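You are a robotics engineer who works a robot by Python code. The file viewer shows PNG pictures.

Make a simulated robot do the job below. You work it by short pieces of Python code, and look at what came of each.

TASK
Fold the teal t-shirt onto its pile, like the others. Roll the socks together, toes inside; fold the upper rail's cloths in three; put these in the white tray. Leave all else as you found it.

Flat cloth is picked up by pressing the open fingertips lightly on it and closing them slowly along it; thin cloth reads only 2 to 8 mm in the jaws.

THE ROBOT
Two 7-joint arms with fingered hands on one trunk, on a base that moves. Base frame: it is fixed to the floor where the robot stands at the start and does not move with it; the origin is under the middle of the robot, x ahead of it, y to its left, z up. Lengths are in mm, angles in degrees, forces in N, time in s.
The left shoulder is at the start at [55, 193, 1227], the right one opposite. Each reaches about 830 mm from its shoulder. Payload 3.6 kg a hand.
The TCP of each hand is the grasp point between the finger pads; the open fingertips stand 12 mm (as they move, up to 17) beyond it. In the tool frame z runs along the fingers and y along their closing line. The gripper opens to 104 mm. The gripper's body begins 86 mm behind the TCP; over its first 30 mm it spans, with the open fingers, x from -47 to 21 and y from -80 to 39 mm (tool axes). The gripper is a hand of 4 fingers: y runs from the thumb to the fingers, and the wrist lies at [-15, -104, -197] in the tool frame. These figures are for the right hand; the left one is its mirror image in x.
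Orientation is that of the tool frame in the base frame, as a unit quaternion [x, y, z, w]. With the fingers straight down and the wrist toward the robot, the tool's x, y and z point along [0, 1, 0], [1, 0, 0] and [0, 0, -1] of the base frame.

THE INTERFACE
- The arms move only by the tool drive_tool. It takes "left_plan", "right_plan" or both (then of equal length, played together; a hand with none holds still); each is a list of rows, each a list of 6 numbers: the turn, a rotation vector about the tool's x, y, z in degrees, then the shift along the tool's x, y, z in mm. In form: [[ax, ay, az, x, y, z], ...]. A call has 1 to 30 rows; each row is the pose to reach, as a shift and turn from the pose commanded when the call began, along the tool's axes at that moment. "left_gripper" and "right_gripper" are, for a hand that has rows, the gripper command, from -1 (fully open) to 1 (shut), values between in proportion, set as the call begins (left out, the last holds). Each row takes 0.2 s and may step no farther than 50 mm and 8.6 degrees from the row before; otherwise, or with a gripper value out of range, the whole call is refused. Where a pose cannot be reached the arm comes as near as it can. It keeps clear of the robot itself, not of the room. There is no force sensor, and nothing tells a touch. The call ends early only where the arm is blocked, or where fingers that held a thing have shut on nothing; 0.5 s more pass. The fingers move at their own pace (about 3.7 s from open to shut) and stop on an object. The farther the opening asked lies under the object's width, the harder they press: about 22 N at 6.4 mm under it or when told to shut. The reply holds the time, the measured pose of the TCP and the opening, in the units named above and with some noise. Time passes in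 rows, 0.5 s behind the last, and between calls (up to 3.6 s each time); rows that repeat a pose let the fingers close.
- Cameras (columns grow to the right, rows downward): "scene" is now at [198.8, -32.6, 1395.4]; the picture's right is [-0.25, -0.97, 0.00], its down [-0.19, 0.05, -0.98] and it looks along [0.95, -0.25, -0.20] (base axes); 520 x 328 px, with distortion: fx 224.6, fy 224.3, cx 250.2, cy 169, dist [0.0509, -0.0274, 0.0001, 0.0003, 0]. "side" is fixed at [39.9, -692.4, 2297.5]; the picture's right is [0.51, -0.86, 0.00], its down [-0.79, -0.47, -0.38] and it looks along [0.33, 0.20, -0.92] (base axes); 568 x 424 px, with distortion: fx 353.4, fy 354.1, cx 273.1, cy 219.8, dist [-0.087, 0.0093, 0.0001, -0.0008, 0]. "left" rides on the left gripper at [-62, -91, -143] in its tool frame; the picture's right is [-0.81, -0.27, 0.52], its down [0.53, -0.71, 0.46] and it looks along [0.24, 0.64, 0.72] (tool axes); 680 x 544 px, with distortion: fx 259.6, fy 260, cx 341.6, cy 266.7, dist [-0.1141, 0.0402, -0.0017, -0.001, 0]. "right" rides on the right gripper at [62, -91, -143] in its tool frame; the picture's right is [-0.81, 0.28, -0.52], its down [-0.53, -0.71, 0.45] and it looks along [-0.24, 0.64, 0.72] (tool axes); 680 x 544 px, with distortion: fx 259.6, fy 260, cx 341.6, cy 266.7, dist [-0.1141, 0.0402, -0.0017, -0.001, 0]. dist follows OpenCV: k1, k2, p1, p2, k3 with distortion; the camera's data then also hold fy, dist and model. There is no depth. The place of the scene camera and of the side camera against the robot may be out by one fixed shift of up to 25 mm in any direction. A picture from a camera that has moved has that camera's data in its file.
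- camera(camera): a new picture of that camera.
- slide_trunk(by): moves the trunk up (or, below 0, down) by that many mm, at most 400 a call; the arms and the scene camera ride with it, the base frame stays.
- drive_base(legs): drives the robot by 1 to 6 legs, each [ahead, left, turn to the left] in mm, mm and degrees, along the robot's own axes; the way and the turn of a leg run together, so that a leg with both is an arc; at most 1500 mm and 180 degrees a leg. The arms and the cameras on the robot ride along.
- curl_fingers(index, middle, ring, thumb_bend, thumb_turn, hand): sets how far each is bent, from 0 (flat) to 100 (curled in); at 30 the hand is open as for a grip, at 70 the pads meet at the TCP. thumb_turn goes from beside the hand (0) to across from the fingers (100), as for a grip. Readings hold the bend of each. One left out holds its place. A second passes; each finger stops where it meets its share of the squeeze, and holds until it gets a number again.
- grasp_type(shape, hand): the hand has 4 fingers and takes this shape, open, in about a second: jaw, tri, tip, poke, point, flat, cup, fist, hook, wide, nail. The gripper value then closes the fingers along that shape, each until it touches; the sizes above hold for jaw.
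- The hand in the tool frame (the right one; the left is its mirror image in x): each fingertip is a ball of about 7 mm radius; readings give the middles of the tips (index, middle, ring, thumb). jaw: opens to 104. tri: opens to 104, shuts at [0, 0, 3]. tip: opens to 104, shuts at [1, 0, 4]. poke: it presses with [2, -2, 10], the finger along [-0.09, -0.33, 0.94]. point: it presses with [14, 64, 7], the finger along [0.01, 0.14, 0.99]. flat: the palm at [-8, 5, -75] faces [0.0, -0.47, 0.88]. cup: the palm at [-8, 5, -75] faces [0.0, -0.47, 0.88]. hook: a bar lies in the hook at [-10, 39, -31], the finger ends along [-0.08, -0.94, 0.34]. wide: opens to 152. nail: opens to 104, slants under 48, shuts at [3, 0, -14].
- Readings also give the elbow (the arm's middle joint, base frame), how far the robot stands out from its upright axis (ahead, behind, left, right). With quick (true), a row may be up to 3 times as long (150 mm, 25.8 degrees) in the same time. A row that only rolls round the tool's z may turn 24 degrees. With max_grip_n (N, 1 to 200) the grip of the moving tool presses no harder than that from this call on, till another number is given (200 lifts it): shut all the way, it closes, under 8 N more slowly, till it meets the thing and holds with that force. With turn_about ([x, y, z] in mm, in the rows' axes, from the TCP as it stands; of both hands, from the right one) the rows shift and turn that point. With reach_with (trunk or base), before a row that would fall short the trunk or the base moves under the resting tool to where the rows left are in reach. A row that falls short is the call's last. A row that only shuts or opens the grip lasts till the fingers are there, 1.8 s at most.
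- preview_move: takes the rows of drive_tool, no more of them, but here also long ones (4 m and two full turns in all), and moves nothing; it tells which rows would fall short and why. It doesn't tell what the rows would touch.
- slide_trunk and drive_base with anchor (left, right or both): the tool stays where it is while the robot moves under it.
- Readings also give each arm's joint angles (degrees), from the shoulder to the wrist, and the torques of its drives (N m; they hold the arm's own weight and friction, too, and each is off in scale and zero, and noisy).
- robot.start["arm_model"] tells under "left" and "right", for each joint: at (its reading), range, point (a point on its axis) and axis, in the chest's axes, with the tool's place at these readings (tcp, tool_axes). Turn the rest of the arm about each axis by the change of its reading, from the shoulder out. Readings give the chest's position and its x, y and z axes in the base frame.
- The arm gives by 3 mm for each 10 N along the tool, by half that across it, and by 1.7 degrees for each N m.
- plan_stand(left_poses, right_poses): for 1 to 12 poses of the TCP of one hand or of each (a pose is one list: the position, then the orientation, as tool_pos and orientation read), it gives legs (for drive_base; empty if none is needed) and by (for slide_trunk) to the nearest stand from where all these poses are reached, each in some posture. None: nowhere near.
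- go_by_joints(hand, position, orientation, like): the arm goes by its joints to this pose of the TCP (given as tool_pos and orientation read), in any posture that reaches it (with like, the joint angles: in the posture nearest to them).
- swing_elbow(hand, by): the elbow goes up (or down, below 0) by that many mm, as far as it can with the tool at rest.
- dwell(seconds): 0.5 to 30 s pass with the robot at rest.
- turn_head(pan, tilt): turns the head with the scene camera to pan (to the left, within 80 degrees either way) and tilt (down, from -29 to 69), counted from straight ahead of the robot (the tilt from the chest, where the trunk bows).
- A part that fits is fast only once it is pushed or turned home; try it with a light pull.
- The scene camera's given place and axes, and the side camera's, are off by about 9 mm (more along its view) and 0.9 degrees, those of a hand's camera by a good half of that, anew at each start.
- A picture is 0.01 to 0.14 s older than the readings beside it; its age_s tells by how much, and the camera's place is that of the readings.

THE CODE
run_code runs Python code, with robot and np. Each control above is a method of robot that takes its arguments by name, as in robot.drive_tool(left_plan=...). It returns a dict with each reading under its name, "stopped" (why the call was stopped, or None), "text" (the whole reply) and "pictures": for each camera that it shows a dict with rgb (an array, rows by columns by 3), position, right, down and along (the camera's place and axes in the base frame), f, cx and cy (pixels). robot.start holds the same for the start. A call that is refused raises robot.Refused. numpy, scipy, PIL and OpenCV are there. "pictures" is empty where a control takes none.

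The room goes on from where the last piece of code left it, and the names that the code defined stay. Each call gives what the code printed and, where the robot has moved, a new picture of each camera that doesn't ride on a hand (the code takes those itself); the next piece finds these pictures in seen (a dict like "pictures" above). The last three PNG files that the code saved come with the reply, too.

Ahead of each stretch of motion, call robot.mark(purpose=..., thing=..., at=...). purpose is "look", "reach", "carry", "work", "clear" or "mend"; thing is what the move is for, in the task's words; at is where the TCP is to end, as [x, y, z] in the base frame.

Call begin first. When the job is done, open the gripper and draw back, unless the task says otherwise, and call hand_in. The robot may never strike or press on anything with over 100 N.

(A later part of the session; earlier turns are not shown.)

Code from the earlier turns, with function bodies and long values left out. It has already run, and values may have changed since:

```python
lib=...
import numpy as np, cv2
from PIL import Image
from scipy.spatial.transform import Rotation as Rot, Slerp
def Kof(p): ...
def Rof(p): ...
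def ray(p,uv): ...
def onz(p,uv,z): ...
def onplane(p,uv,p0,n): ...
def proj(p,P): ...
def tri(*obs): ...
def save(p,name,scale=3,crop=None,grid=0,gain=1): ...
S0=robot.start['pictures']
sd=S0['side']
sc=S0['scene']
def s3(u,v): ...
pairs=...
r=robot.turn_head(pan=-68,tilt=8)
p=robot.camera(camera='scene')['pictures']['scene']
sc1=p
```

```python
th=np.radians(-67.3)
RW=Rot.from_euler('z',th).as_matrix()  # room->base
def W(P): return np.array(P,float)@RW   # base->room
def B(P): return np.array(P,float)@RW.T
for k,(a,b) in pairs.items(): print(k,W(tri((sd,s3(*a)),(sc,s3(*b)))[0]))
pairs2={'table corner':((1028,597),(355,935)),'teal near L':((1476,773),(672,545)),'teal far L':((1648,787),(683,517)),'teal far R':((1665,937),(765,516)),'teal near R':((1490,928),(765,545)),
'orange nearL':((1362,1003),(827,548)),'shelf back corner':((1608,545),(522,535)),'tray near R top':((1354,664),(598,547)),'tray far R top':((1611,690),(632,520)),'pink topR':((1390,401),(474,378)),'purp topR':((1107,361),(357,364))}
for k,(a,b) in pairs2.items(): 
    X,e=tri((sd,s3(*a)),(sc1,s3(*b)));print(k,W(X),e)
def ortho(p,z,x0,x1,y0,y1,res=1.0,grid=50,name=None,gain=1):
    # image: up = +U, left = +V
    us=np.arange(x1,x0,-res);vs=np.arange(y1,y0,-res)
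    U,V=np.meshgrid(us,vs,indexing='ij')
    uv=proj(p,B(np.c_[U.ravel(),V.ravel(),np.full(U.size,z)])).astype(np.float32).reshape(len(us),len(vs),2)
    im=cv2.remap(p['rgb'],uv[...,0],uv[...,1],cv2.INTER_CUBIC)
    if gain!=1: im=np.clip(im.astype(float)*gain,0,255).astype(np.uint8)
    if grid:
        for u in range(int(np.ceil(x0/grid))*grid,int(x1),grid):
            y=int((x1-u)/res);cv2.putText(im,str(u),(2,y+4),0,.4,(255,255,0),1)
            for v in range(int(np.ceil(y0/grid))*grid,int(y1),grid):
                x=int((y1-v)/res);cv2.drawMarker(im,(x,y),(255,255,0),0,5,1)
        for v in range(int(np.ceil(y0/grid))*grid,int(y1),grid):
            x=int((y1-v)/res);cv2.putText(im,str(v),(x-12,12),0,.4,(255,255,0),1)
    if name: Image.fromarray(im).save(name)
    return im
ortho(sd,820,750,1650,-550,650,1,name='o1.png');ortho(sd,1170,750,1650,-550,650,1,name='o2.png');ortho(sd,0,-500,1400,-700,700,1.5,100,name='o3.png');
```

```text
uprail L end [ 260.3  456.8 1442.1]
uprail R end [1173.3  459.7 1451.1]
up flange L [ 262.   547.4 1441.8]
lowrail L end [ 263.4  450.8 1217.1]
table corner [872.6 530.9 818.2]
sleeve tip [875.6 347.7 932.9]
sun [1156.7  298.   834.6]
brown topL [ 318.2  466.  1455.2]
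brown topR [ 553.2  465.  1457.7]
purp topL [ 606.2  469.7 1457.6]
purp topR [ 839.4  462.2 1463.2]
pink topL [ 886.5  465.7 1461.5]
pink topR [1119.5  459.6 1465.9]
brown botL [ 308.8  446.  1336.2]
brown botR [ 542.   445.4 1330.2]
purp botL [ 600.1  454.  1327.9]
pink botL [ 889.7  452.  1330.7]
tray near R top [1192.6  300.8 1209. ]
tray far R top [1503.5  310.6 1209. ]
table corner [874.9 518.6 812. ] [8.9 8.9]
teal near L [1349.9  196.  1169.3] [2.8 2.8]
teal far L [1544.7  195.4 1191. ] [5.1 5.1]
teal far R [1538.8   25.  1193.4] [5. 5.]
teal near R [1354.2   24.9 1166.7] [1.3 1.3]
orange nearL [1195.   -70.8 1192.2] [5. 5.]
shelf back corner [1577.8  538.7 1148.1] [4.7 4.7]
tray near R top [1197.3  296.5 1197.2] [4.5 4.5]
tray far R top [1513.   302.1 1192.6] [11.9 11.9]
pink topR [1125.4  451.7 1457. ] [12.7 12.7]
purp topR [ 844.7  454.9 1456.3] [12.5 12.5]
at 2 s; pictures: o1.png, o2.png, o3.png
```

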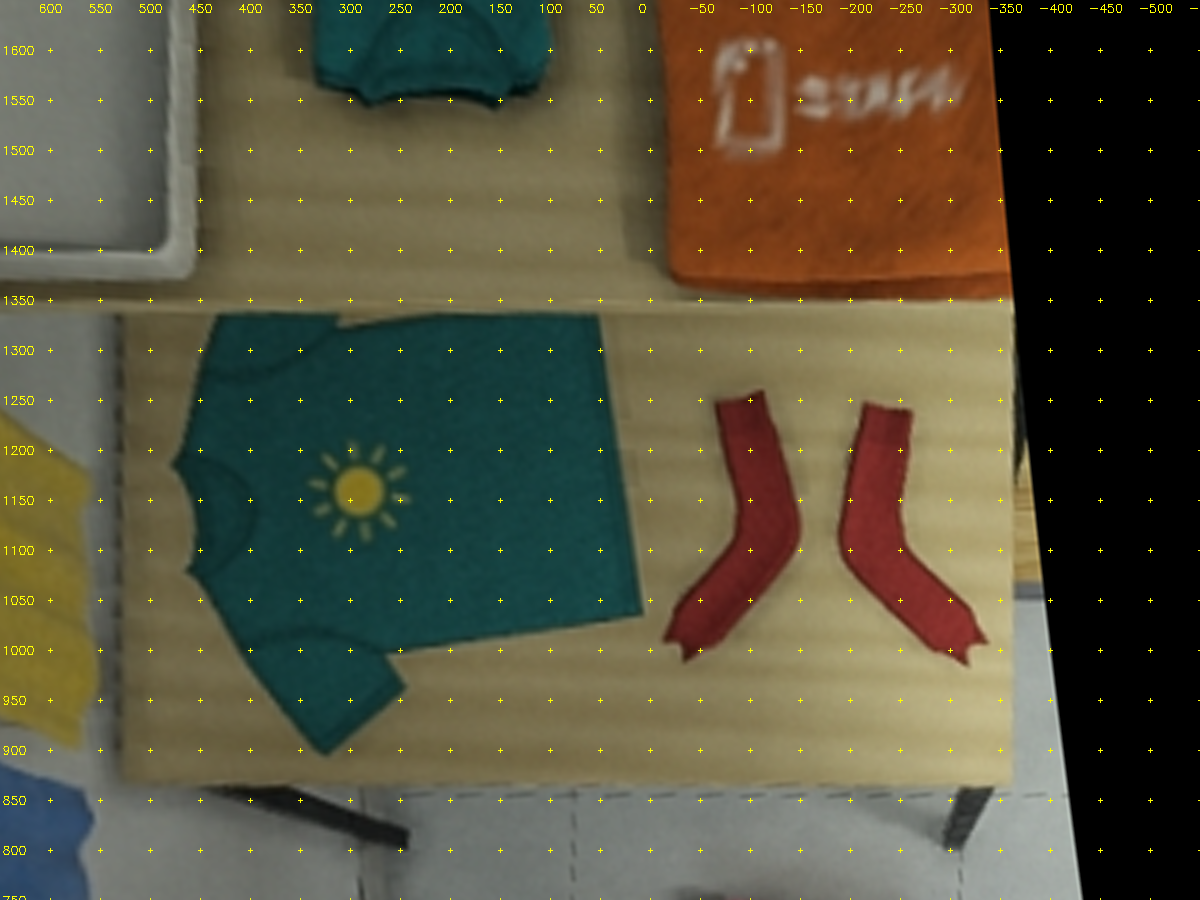

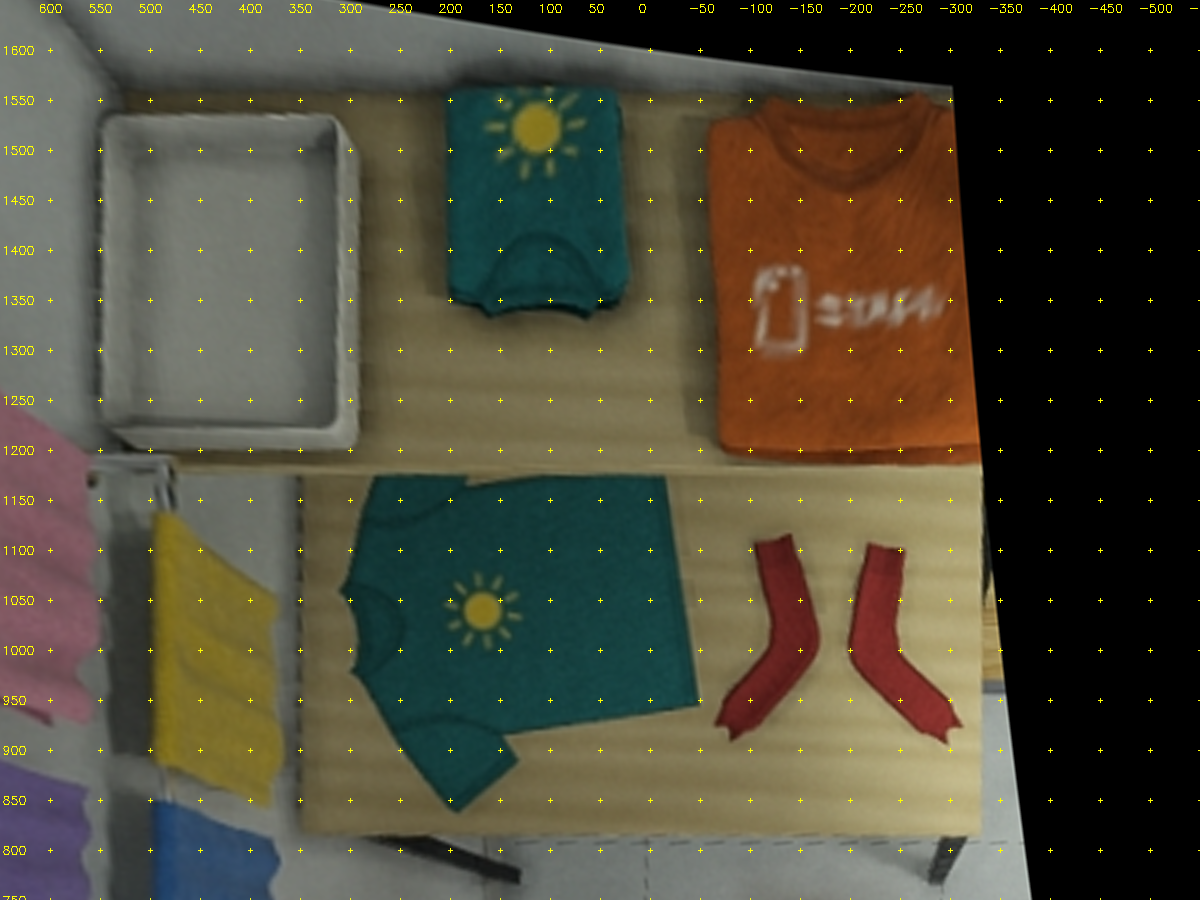

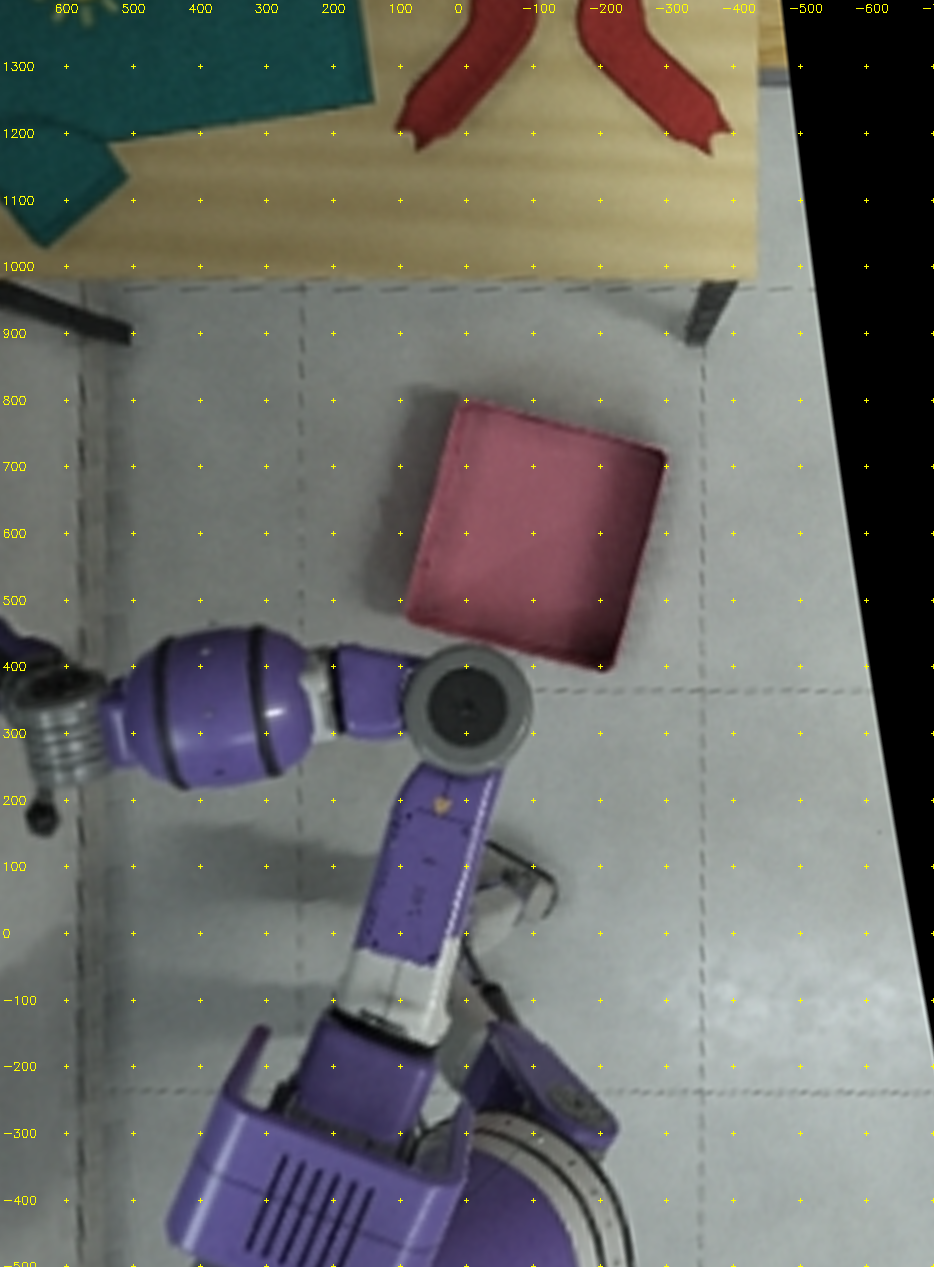

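```python
def s2(u,v): return ((u+.5)/2-.5,(v+.5)/2-.5)
rc=S0['right']; lc=S0['left']
for a,b in [((760,924),(370,930)),((905,985),(572,966)),((973,765),(600,688))]:
    X,e=tri((sd,s3(*a)),(rc,s2(*b)));print(W(X),e)
for z in (0,100,150,200):
    print(z,W(onz(sd,[s3(760,924),s3(905,985),s3(850,1132),s3(698,1063)],z)).tolist())
print('foot',onz(sd,[s3(548,1002),s3(592,958),s3(532,985)],20))
print('lfoot in left cam',onz(lc,[s2(1270,1063),s2(1110,1080)],20))
save(sd,'a.png',6,(0,230,320,400))
def Q(R): return Rot.from_matrix(R).as_quat().tolist()
def Rdown(yaw,pitch=0,roll=0):
    # room frame orientation: fingers down, tool y along yaw; pitch>0 tilts fingers toward tool y (forward)
    R0=np.array([[0,1,0],[1,0,0],[0,0,-1.]])
    return Rot.from_euler('z',yaw,degrees=True).as_matrix()@Rot.from_euler('y',-pitch,degrees=True).as_matrix()@Rot.from_euler('x',roll,degrees=True).as_matrix()@R0
def P7(p,R): return B(p).tolist()+Q(RW@R)
for nm,ps in {'pile':[P7([1450,110,1220],Rdown(0,60))],'shirt far':[P7([1350,200,830],Rdown(0,30))],'shirt near':[P7([1000,200,830],Rdown(0,0))]}.items():
    r=robot.plan_stand(right_poses=ps); print(nm,r['text'])
```

```text
[484.   84.3  38.9] [2.5 2.5]
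[798.8   0.8  92.2] [6.1 6.1]
[902.8 521.2 -35.7] [4.7 4.7]
0 [[478.76896422516086, 88.57081002903323, 0.0], [800.2768482907161, 5.951935678474405, 0.0], [724.2565582852745, -296.30187503926714, 0.0], [398.06412857297926, -209.11434125181427, 0.0]]
100 [[486.4030908847075, 74.68776828952997, 100.0], [793.9171606274964, -4.335072356978456, 100.0], [721.2056971728903, -293.43311329375183, 100.0], [409.21097930879057, -210.04046672229256, 100.0]]
150 [[490.2201542144809, 67.74624741977837, 150.0], [790.7373167958867, -9.478576374704874, 150.0], [719.6802666166981, -291.9987324209942, 150.0], [414.7844046766963, -210.50352945753176, 150.0]]
200 [[494.03721754425413, 60.804726550026736, 200.0], [787.5574729642769, -14.622080392431304, 200.0], [718.1548360605059, -290.5643515482366, 200.0], [420.35783004460194, -210.96659219277092, 200.0]]
foot [[-100.1 -117.5   20. ]
 [  21.7 -144.6   20. ]
 [ -89.7  -68.6   20. ]]
lfoot in left cam [[  86.4 -105.1   20. ]
 [  87.3   90.4   20. ]]
pile legs: [[-150.0, -1200.0, 0.0], [0.0, 0.0, 60.0]]
by: -100.0
shirt far legs: None
by: None
shirt near legs: [[225.0, -75.0, 0.0]]
by: -200.0
at 2 s; pictures: scene, side, a.png
```

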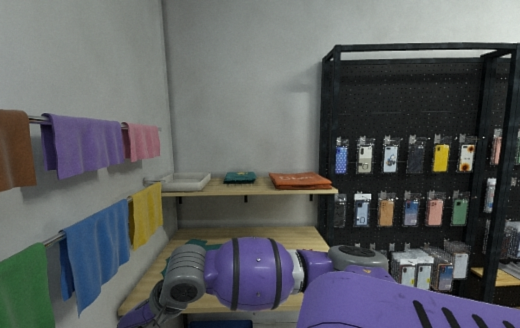

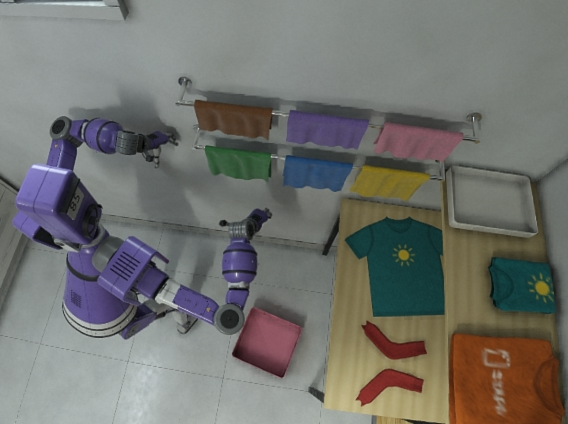

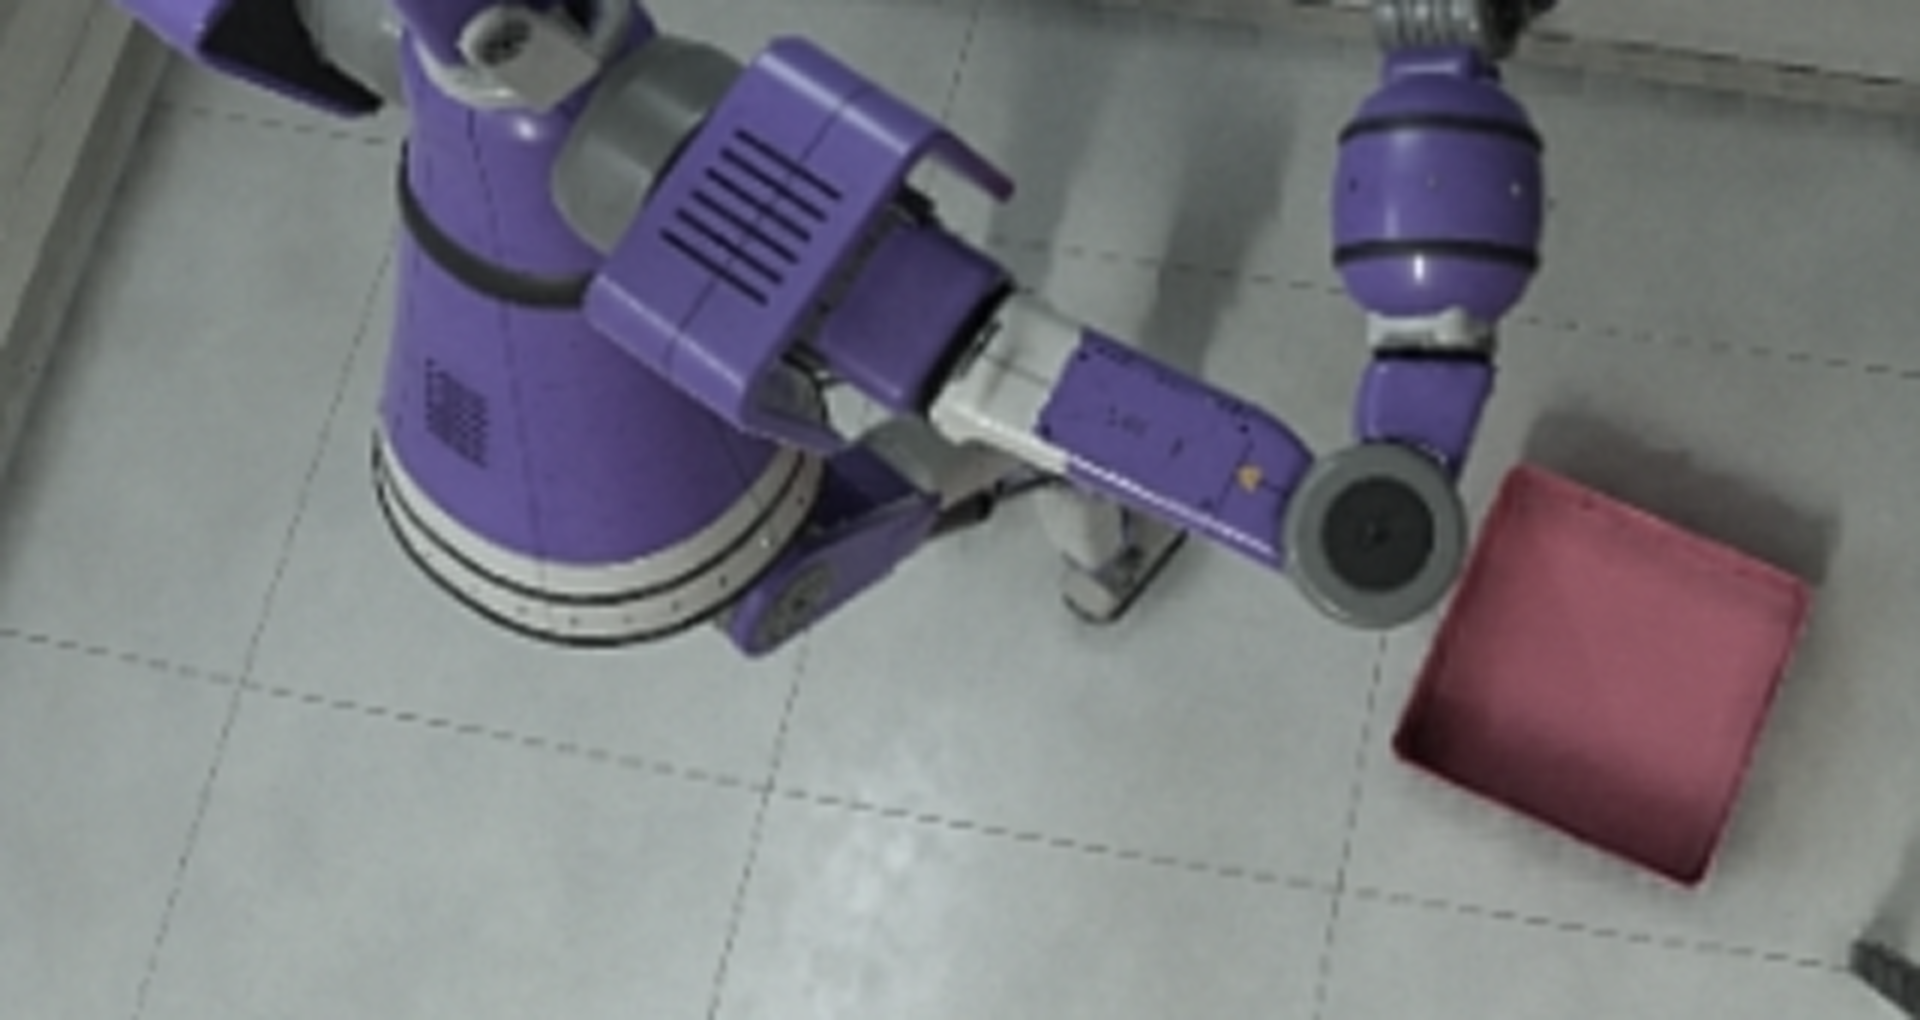

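```python
import time, os
print(os.cpu_count())
print([m for m in dir(robot) if not m.startswith('_')])
AM=robot.start['arm_model']
def fk(side,q):
    m=AM[side];R=np.eye(3);t=np.zeros(3);pts=[];axs=[]
    for i in range(7):
        a=np.array(m['axis'][i]);a=a/np.linalg.norm(a);p=np.array(m['point'][i])
        pts.append(R@p+t);axs.append(R@a)
        an=np.radians(q[i]-m['at'][i]);Kx=np.array([[0,-a[2],a[1]],[a[2],0,-a[0]],[-a[1],a[0],0]])
        Ri=np.eye(3)+np.sin(an)*Kx+(1-np.cos(an))*Kx@Kx
        t=R@(p-Ri@p)+t;R=R@Ri
    return R@np.array(m['tcp'])+t,R@np.array(m['tool_axes']).T,np.array(pts),np.array(axs)
for s in('left','right'):
    p,R,pts,axs=fk(s,[0,0,0,0,0,0,0]);print(s,p);print(np.round(R,2).tolist());print(pts);print(np.round(axs,2).tolist())
# reach tests straight ahead in base frame
def Rb(yaw,pitch=0): return Q(Rdown(yaw,pitch))
for z in (100,300,500,830,1000,1220,1450):
    for pitch in(0,45):
        r=robot.plan_stand(right_poses=[[1200,-190,z]+Rb(0,pitch)]); print(z,pitch,r['text'].replace('\n',' '))
```

```text
2
['Refused', 'start']
left [ -15.   177.7 -820.4]
[[0.0, 0.8, -0.6], [1.0, 0.0, -0.0], [0.0, -0.6, -0.8]]
[[  20.   124.6    0. ]
 [  20.   192.6    0. ]
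 [  20.   192.7  -93.6]
 [  49.3  192.7 -312. ]
 [  20.1  192.6 -404.1]
 [  20.2  192.7 -600. ]
 [  20.2  192.7 -654.9]]
[[0.0, -1.0, 0.0], [1.0, 0.0, 0.0], [-0.0, -0.0, 1.0], [-0.0, -1.0, 0.0], [-0.0, 0.0, 1.0], [-0.0, -1.0, 0.0], [-0.0, -0.0, 1.0]]
right [ -15.3 -177.6 -820.3]
[[0.0, 0.8, -0.6], [1.0, -0.0, 0.0], [0.0, -0.6, -0.8]]
[[  20.  -124.6    0. ]
 [  20.  -192.6    0. ]
 [  20.  -192.6  -93.6]
 [  49.1 -192.6 -312. ]
 [  20.  -192.5 -404.2]
 [  20.  -192.6 -600. ]
 [  20.1 -192.5 -654.9]]
[[0.0, -1.0, 0.0], [-1.0, 0.0, 0.0], [-0.0, -0.0, -1.0], [0.0, -1.0, -0.0], [0.0, -0.0, -1.0], [0.0, -1.0, 0.0], [-0.0, 0.0, -1.0]]
100 0 legs: None by: None
100 45 legs: None by: None
300 0 legs: None by: None
300 45 legs: None by: None
500 0 legs: None by: None
500 45 legs: None by: None
830 0 legs: None by: None
830 45 legs: [[300.0, -75.0, 0.0], [0.0, 0.0, 60.0]] by: -300.0
1000 0 legs: None by: None
1000 45 legs: [[300.0, -75.0, 0.0], [0.0, 0.0, 60.0]] by: -200.0
1220 0 legs: None by: None
1220 45 legs: [[300.0, -75.0, 0.0], [0.0, 0.0, 60.0]] by: 0.0
1450 0 legs: None by: None
1450 45 legs: None by: None
at 2 s; pictures: scene, side
```

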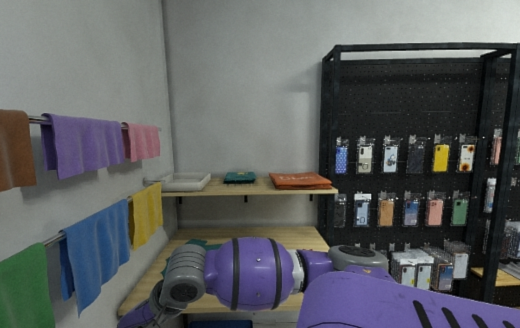

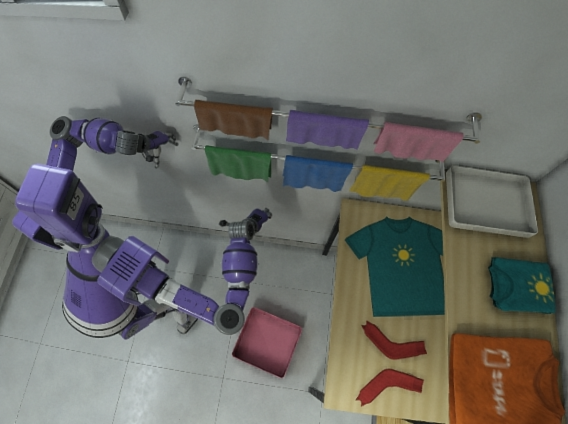

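```python
for z in (60,100,150,200,300,500):
  for x in (250,400,550):
    for pitch in(0,-30):
        r=robot.plan_stand(right_poses=[[x,-250,z]+Rb(0,pitch)]); print(z,x,pitch,r['text'].replace('\n',' '))
r=robot.preview_move(right_plan=[[0,0,0,0,-100,880]]);print(r['text'])
r=robot.preview_move(right_plan=[[0,0,0,0,300,0]]);print(r['text'])
```

```text
60 250 0 legs: [] by: -400.0
60 250 -30 legs: [[75.0, 0.0, 0.0]] by: -400.0
60 400 0 legs: [[75.0, 0.0, 0.0]] by: -400.0
60 400 -30 legs: [[150.0, 0.0, 0.0]] by: -400.0
60 550 0 legs: [[225.0, -75.0, 0.0], [0.0, 0.0, 15.0]] by: -400.0
60 550 -30 legs: [[225.0, -75.0, 0.0], [0.0, 0.0, 15.0]] by: -400.0
100 250 0 legs: [] by: -400.0
100 250 -30 legs: [[75.0, 0.0, 0.0]] by: -400.0
100 400 0 legs: [[75.0, -75.0, 0.0]] by: -400.0
100 400 -30 legs: [[150.0, -75.0, 0.0]] by: -400.0
100 550 0 legs: [[150.0, -75.0, 0.0]] by: -400.0
100 550 -30 legs: [[225.0, -75.0, 0.0], [0.0, 0.0, 15.0]] by: -400.0
150 250 0 legs: [] by: -400.0
150 250 -30 legs: [] by: -400.0
150 400 0 legs: [[75.0, 0.0, 0.0]] by: -400.0
150 400 -30 legs: [[75.0, 0.0, 0.0]] by: -400.0
150 550 0 legs: [[150.0, -75.0, 0.0]] by: -400.0
150 550 -30 legs: [[225.0, -75.0, 0.0], [0.0, 0.0, 15.0]] by: -400.0
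200 250 0 legs: [] by: -400.0
200 250 -30 legs: [] by: -400.0
200 400 0 legs: [] by: -400.0
200 400 -30 legs: [] by: -400.0
200 550 0 legs: [[75.0, 0.0, 0.0]] by: -400.0
200 550 -30 legs: [[150.0, 0.0, 0.0]] by: -400.0
300 250 0 legs: [] by: -300.0
300 250 -30 legs: [] by: -300.0
300 400 0 legs: [] by: -300.0
300 400 -30 legs: [] by: -400.0
300 550 0 legs: [] by: -400.0
300 550 -30 legs: [[75.0, 0.0, 0.0]] by: -400.0
500 250 0 legs: [] by: -100.0
500 250 -30 legs: [] by: -100.0
500 400 0 legs: [] by: -100.0
500 400 -30 legs: [] by: -200.0
500 550 0 legs: [] by: -300.0
500 550 -30 legs: [] by: -300.0
right hand would fall short: row 1 (row 1: the arm is stretched; short by 412.0 mm and 0.0 degrees; the last pose is in reach with the trunk moved by -400.0 mm; with reach_with the robot looks for a place from which the rows are in reach)
right fingertips at the last pose, as now bent (base frame): [[412.0, -356.0, 98.0], [413.0, -373.0, 97.0], [413.0, -390.0, 101.0], [295.0, -362.0, 99.0]]
right hand would fall short: row 1 (row 1: the arm is stretched; short by 24.0 mm and 0.0 degrees; the last pose is in reach with the trunk moved by -100.0 mm; with reach_with the robot looks for a place from which the rows are in reach)
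right fingertips at the last pose, as now bent (base frame): [[813.0, -356.0, 978.0], [814.0, -373.0, 977.0], [814.0, -390.0, 981.0], [696.0, -362.0, 979.0]]
at 2 s; pictures: scene, side
```

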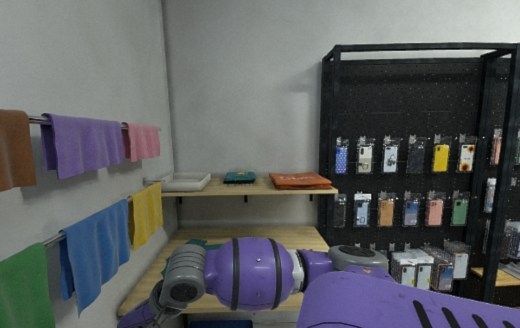

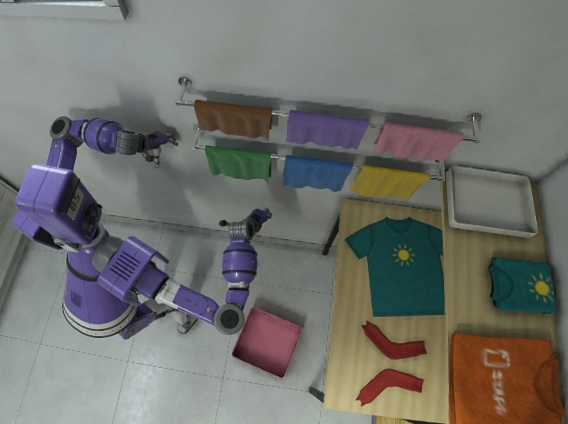

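```python
lib2=r'''
FK0={s:fk(s,[0]*7) for s in('left','right')}
LIM=np.array(AM['left']['range'])
def rx(a): c,s=np.cos(a),np.sin(a);return np.array([[1,0,0],[0,c,-s],[0,s,c]])
def ry(a): c,s=np.cos(a),np.sin(a);return np.array([[c,0,s],[0,1,0],[-s,0,c]])
def rz(a): c,s=np.cos(a),np.sin(a);return np.array([[c,-s,0],[s,c,0],[0,0,1]])
def orth(R): u,s,vt=np.linalg.svd(R); return u@vt
def ik_all(side,p,R,nsw=72):
    """p,R in chest frame. returns array rows: q(7), elbow(3), margin"""
    sg=1 if side=='left' else -1
    S=np.array([20,192.6*sg,0]);t0,R0=FK0[side][0],orth(FK0[side][1])
    w_tool=R0.T@(np.array([20.1,192.6*sg,-600])-t0)
    w=p+R@w_tool; d=np.linalg.norm(w-S)
    e0=np.array([29.2,0,-312.]);f0=np.array([-29.2,0,-288.])
    a,b=np.linalg.norm(e0),np.linalg.norm(f0)
    c=(d*d-a*a-b*b)/(2*a*b)
    if c>1: return np.zeros((0,11)),d
    q4=np.arccos(max(c,-1))+np.arctan2(29.2,312)+np.arctan2(29.2,288)
    R4=ry(-q4);w0=e0+R4@f0
    n=(w-S)/d;n0=w0/np.linalg.norm(w0)
    Ra=Rot.align_vectors([n],[n0])[0].as_matrix()
    sw=np.linspace(-np.pi,np.pi,nsw,endpoint=False)
    Rs=Rot.from_rotvec(sw[:,None]*n).as_matrix()@Ra
    E=Rot.from_matrix(Rs).as_euler('YXZ')
    Rw=np.transpose(Rs@R4,(0,2,1))@R@R0.T
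    Ew=Rot.from_matrix(Rw).as_euler('ZYZ')
    el=S+Rs@e0
    out=[]
    wrap=lambda x:(x+180)%360-180
    for f1 in(0,1):
        A=np.degrees(E) if not f1 else np.c_[np.degrees(E[:,0])+180,180-np.degrees(E[:,1]),np.degrees(E[:,2])+180]
        for f2 in(0,1):
            Bq=np.degrees(Ew) if not f2 else np.c_[np.degrees(Ew[:,0])+180,-np.degrees(Ew[:,1]),np.degrees(Ew[:,2])+180]
            q=wrap(np.c_[-A[:,0],sg*A[:,1],sg*A[:,2],np.full(nsw,np.degrees(q4)),sg*Bq[:,0],-Bq[:,1],sg*Bq[:,2]])
            m=np.minimum(q-LIM[:,0],LIM[:,1]-q).min(1)
            out.append(np.c_[q,el,m][m>0])
    return np.vstack(out),d
ST={}
def upd(r):
    for k,v in r.items():
        if k not in('pictures','text'): ST[k]=v
    return r
def meas(h):
    return W(ST[h+'_tool_pos']),RW.T@Rot.from_quat(ST[h+'_orientation']).as_matrix()
def chest():
    return W(ST['chest position']),RW.T@orth(np.array(ST['chest axes']).T)
def basepose():
    x,y,a=ST['robot x, y, heading'];p=W([x,y,0]);return np.array([p[0],p[1],a-np.degrees(th)])
CMD={}
def sync(*hs):
    for h in hs or('left','right'): CMD[h]=meas(h)
def ypr(R):
    R0=np.array([[0,1,0],[1,0,0],[0,0,-1.]]);e=Rot.from_matrix(R@R0.T).as_euler('ZYX',degrees=True);return np.array([e[0],-e[1],e[2]])
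def status():
    print('t',ST['time_s'],'stopped:',ST['stopped'],'base',basepose(),'chest',chest()[0],'pitch',round(float(np.degrees(np.arcsin(-ST['chest axes'][0][2]))),1),'trunk',ST['trunk travel left (down, up)'],'out',ST['stands out'])
    for h in('left','right'):
        p,R=meas(h);print(' ',h,p,ypr(R),'w',ST[h+'_gripper_width'],'elbow',W(ST[h+'_elbow']),'q',ST[h+'_joint angles'],'cmd-meas',(CMD[h][0]-p) if h in CMD else '')
def rows_of(h,poses):
    p0,R0=CMD[h]
    return [np.r_[Rot.from_matrix(R0.T@R).as_rotvec(degrees=True),R0.T@(np.array(p)-p0)].tolist() for p,R in poses]
def grip_val(w): return float(np.clip(1-2*w/104,-1,1))
def play(L=None,R=None,gl=None,gr=None,preview=False,**kw):
    n=len(L or R)
    if L and R: assert len(L)==len(R)
    if preview:
        a={}
        for h,P in(('left',L),('right',R)):
            if P:
                idx=np.unique(np.linspace(0,n-1,min(n,30)).round().astype(int)); a[h+'_plan']=rows_of(h,[P[i] for i in idx])
        print(robot.preview_move(**a)['text']);return
    nc=int(np.ceil(n/30));per=int(np.ceil(n/nc))
    for i in range(0,n,per):
        a=dict(kw)
        for h,P,g in(('left',L,gl),('right',R,gr)):
            if P:
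                a[h+'_plan']=rows_of(h,P[i:i+per])
                if g is not None and i==0: a[h+'_gripper']=g
        r=upd(robot.drive_tool(**a))
        for h,P in(('left',L),('right',R)):
            if P: CMD[h]=(np.array(P[i:i+per][-1][0],float),P[i:i+per][-1][1])
        if r['stopped'] or 'short' in r['text']:
            print('!!!',r['stopped'],[l for l in r['text'].split('\n') if 'short' in l or 'stop' in l]); 
            sync(*[h for h,P in(('left',L),('right',R)) if P]); raise RuntimeError('stopped')
    return r
def dense(way,rnd=30,n=60):
    """way: list of (p,R). polyline with rounded corners; returns function of s in[0,len-1]"""
    P=np.array([w[0] for w in way],float);sl=Slerp(np.arange(len(way)),Rot.from_matrix(np.array([w[1] for w in way])))
    s=np.linspace(0,len(way)-1,(len(way)-1)*n+1)
    X=np.c_[[np.interp(s,np.arange(len(way)),P[:,k]) for k in range(3)]].T
    for i in range(1,len(way)-1):
        la,lb=np.linalg.norm(P[i]-P[i-1]),np.linalg.norm(P[i+1]-P[i])
        if rnd<=0 or min(la,lb)<1: continue
        fa,fb=min(.5,rnd/la),min(.5,rnd/lb)
        A=P[i]+(P[i-1]-P[i])*fa;C=P[i]+(P[i+1]-P[i])*fb
        m=(s>=i-fa)&(s<=i+fb);t=np.where(s[m]<i,.5*(s[m]-i+fa)/fa,.5+.5*(s[m]-i)/fb)[:,None]
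        X[m]=(1-t)**2*A+2*t*(1-t)*P[i]+t*t*C
    return X,sl(s)
def traj(L=None,R=None,v=40,w=7.5,rnd=40,ease=True,start=None,nmin=1):
    """waypoints (without the start) for each hand -> rows; v: mm per row (scalar or per segment)"""
    D={}
    for h,way in(('left',L),('right',R)):
        if way: D[h]=dense([(start or CMD)[h]]+list(way),rnd)
    ns=len(L or R);vv=np.repeat(np.broadcast_to(np.array(v,float),(ns,)),60)
    c=np.zeros(ns*60)
    for X,Rr in D.values():
        c=np.maximum(c,np.linalg.norm(np.diff(X,axis=0),axis=1)/vv)
        c=np.maximum(c,np.degrees((Rr[:-1].inv()*Rr[1:]).magnitude())/w)
    C=np.r_[0,np.cumsum(c+1e-7)];T=C[-1]
    for n in range(max(nmin,int(np.ceil(T))),400):
        st=np.ones(n)
        if ease and n>=4: st[0]=st[-1]=.5
        if T/st.sum()<=1.0: break
    tt=np.cumsum(st)/st.sum()*T;si=np.interp(tt,C,np.arange(len(C)))
    out={}
    for h,(X,Rr) in D.items():
        Pp=np.c_[[np.interp(si,np.arange(len(X)),X[:,k]) for k in range(3)]].T
        Rm=Slerp(np.arange(len(X)),Rr)(np.clip(si,0,len(X)-1)).as_matrix()
        out[h]=list(zip(Pp,Rm))
    return out.get('left'),out.get('right')
def move(L=None,R=None,gl=None,gr=None,preview=False,v=40,w=7.5,rnd=40,ease=True,nmin=1,**kw):
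    a,b=traj(L,R,v,w,rnd,ease,nmin=nmin)
    return play(a,b,gl,gr,preview,**kw)
def mark(purpose,thing,at): robot.mark(purpose=purpose,thing=thing,at=[round(float(x),1) for x in B(at)])
def cam(n): return robot.camera(camera=n)['pictures'][n]
def leg_to(u,v,hd,frm=None):
    b=basepose() if frm is None else np.array(frm,float);d=rz(-np.radians(b[2]))[:2,:2]@(np.array([u,v])-b[:2]);a=np.radians(hd-b[2])
    k=1 if abs(a)<1e-4 else (a/2)/np.sin(a/2)
    x=rz(-a/2)[:2,:2]@d*k
    return [float(x[0]),float(x[1]),float(np.degrees(a))]
def ikroom(h,p,R,ch=None):
    c,Rc=ch or chest()
    sol,d=ik_all(h,Rc.T@(np.array(p,float)-c),Rc.T@R)
    if len(sol): sol[:,7:10]=sol[:,7:10]@Rc.T+c
    return sol,d
'''
open('lib2.py','w').write(lib2);exec(lib2)
upd(robot.start);sync();status()
for h in('left','right'):
    sol,d=ikroom(h,*meas(h));i=np.abs(sol[:,:7]-ST[h+'_joint angles']).sum(1).argmin();print(d,sol[i])
ch0=(np.array([39.4,0,1234.8]),ry(np.radians(22.5)))
for p,R in[([330,200,1000],Rdown(0,45)),([350,200,950],Rdown(-20,30)),([400,200,950],Rdown(-20,0))]:
    sol,d=ikroom('left',p,R,ch0);print(p,d);print(sol[::3])
```

```text
t 0.0 stopped: None base [-2.4 -2.  67.1] chest [  14.1   33.8 1234.8] pitch 22.5 trunk [-456.0, 80.0] out [560.0, 260.0, 420.0, 570.0]
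  left [ 130.8  467.  1130.5] [67.5 -0.1 -0.1] w 103.6 elbow [-199.2  433.4 1261. ] q [118.3, 35.6, -76.8, 118.5, 65.3, -96.6, 78.7] cmd-meas [0. 0. 0.]
  right [509.8 279.6 980.9] [67.3 -0.   0.2] w 103.7 elbow [ 491.2 -111.1 1157. ] q [25.0, 77.2, -3.7, 119.8, 58.7, -63.6, 33.7] cmd-meas [0. 0. 0.]
357.37543447319706 [ 120.    35.9  -78.8  118.5   66.1  -95.2   79.4 -200.8  432.6 1268.2   19.8]
352.0469558912638 [  24.6   76.4   -2.8  119.8   58.6  -64.2   33.2  490.7 -111.  1153.4   24.2]
[330, 200, 1000] 173.4643184137352
[]
[350, 200, 950] 216.49831021866262
[]
[400, 200, 950] 267.67485863024274
[[  31.    -0.6   14.   138.6   19.  -113.9  -21.6  132.   196.4  922.7    1.1]
 [  28.4   12.7    7.8  138.6   28.2 -108.1   -7.5  118.   265.   928.3    5.4]
 [  27.3   26.2    1.7  138.6   35.5 -100.4    5.2  110.2  331.   950.9    5.4]
 [  27.7   39.7   -5.1  138.6   40.8  -91.5   16.6  108.9  389.9  989.1    5.4]
 [  31.    53.1  -13.9  138.6   44.3  -81.7   27.2  114.4  437.7 1040.3    5.4]
 [  40.6   65.7  -28.8  138.6   46.   -71.5   37.7  126.2  471.2 1100.9    5.4]
 [  70.2   75.4  -63.3  138.6   45.7  -61.1   48.6  143.5  487.9 1166.9    5.4]
 [ 124.3   74.7 -122.4  138.6   42.8  -51.    61.1  165.2  486.9 1233.6    5.4]
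 [  31.    -0.6   14.   138.6 -161.   113.9  158.4  132.   196.4  922.7    1.1]
 [  27.2   30.7   -0.5  138.6 -142.5   97.6 -170.9  109.   351.7  962.     1.1]
 [  28.4   44.2   -7.7  138.6 -137.8   88.3 -159.8  110.   407.3 1004.9    5.4]
 [  33.1   57.4  -17.9  138.6 -134.9   78.3 -149.3  117.6  450.6 1059.6    5.4]
 [  47.1   69.5  -36.9  138.6 -133.9   68.  -138.8  131.4  478.7 1122.5    5.4]
 [  88.1   76.7  -82.9  138.6 -135.    57.7 -127.5  150.3  489.6 1189.3    5.4]
 [ 136.4   71.8 -136.1  138.6 -138.9   47.8 -114.2  173.1  482.6 1255.3    5.4]
 [ -43.6  108.2   43.9  138.6   41.1  -47.8   65.8  173.1  482.6 1255.3    5.4]
 [ -25.7  119.8   21.   138.6   32.9  -39.    82.6  198.3  458.2 1316.2    5.4]
 [ -19.7  132.8    9.6  138.6   18.9  -32.6  104.8  224.1  418.1 1367.7    5.4]
 [ -17.9  146.3    1.9  138.6   -0.6  -30.2  132.4  248.7  364.9 1406.3    0.7]
 [ -35.3  111.7   33.9  138.6 -141.1   44.7 -109.1  181.4  476.4 1276.4    5.4]
 [ -23.   124.    16.5  138.6 -151.    36.5  -90.7  206.9  446.5 1334.5    5.4]]
at 2 s; pictures: none, as the robot has not moved
```

```python
b=basepose()
b1=[b[0]-120*np.cos(np.radians(b[2])),b[1]-120*np.sin(np.radians(b[2])),b[2]]
legs=[[-120,0,0],leg_to(110,-300,0,b1)];print(legs)
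mark('reach','pink bin in the way at the table',[565,-251,130])
r=upd(robot.drive_base(legs=legs));sync();status()
r=upd(robot.turn_head(pan=-5,tilt=48))
p=cam('scene');sc2=p;save(p,'scene.png',3,grid=20)
```

```text
[[-120, 0, 0], [30.714849624944797, -258.63149211007357, -67.1]]
t 5.9 stopped: None base [ 112.4 -298.4    0.1] chest [ 151.1 -297.2 1234.8] pitch 22.5 trunk [-456.0, 80.0] out [560.0, 260.0, 420.0, 570.0]
  left [ 595.6 -236.  1130.5] [ 0.3 -0.1 -0.1] w 103.7 elbow [ 436.5   53.7 1261. ] q [118.3, 35.6, -76.8, 118.5, 65.3, -96.6, 78.7] cmd-meas [0. 0. 0.]
  right [ 570.6 -658.1  981.2] [ 0.3 -0.   0. ] w 103.7 elbow [ 203.4 -794.  1157. ] q [25.0, 77.2, -3.7, 119.8, 58.7, -63.6, 33.7] cmd-meas [0. 0. 0.]
at 8 s; pictures: scene, side, scene.png
```

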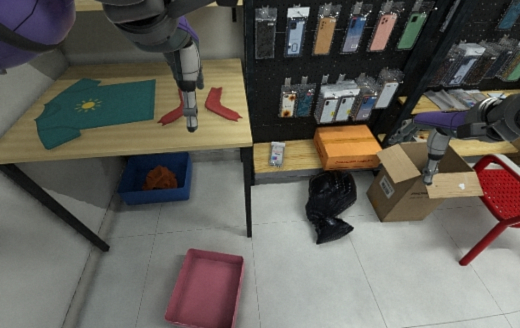

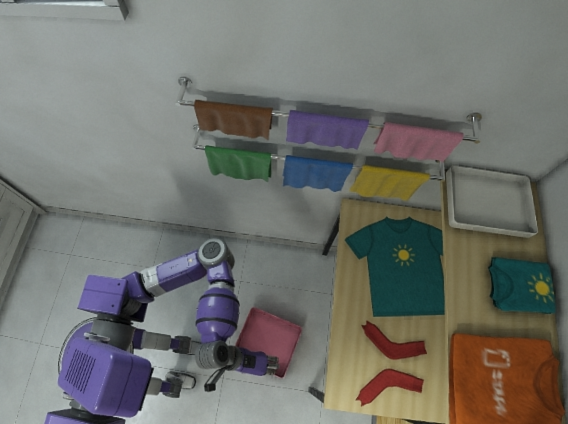

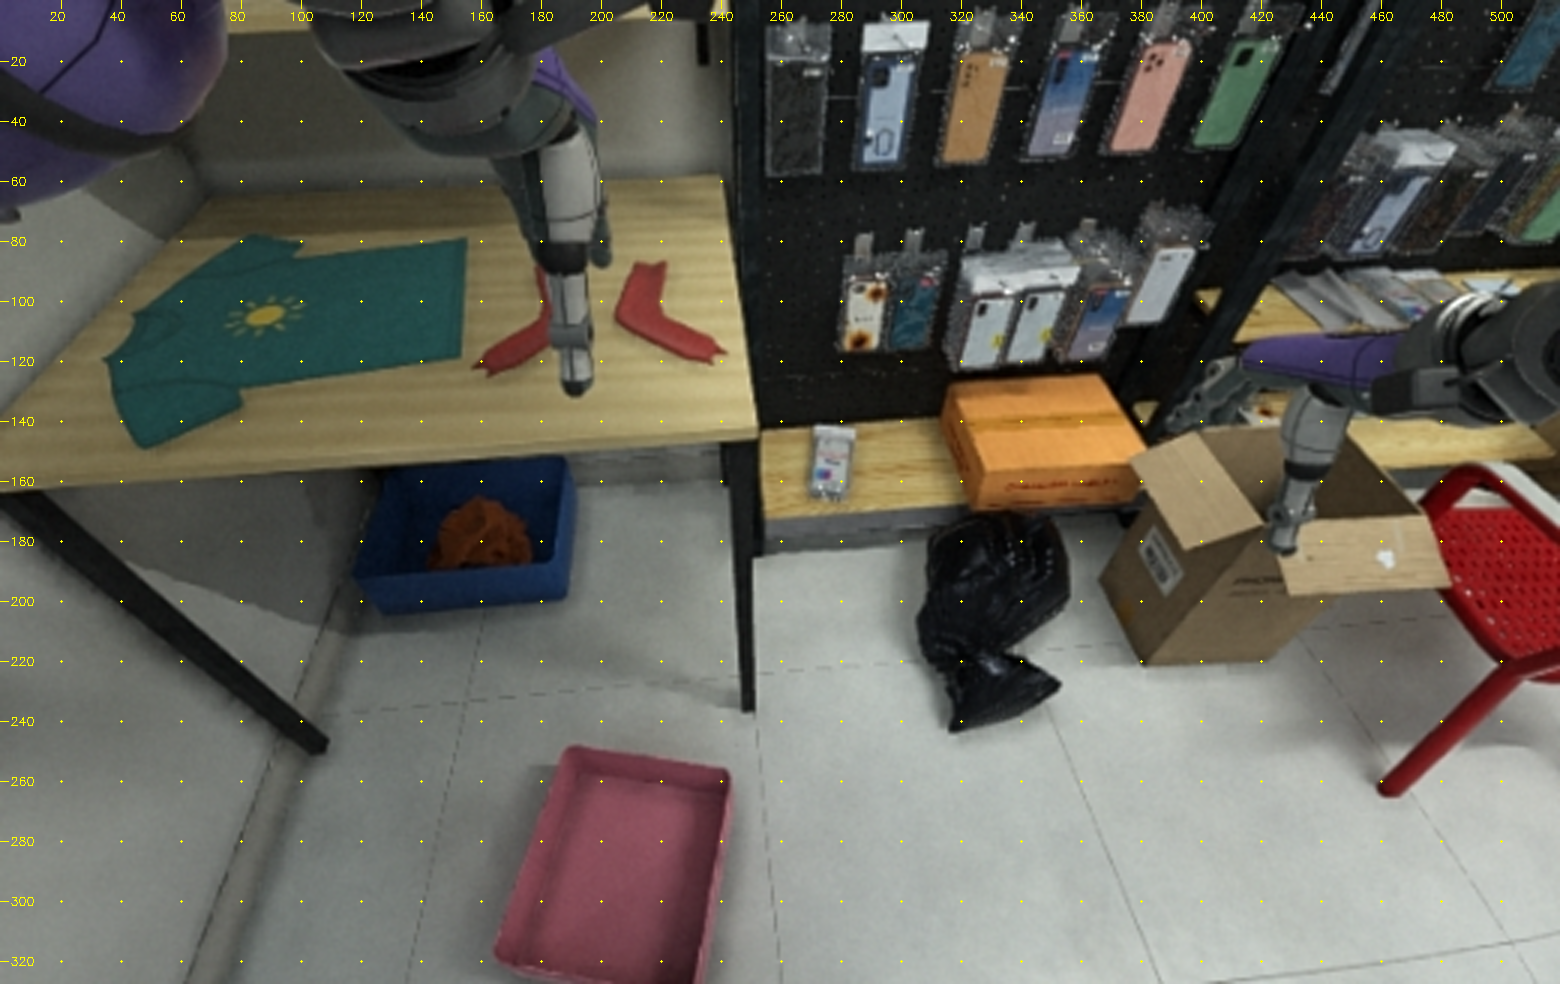

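```python
lc2=cam('left');rc2=cam('right');sd2=cam('side')
save(lc2,'l.png',2,grid=20);save(rc2,'r.png',2,grid=20);save(sd2,'a.png',5,(100,230,340,424),grid=20)
```

```text
at 8 s; pictures: l.png, r.png, a.png
```

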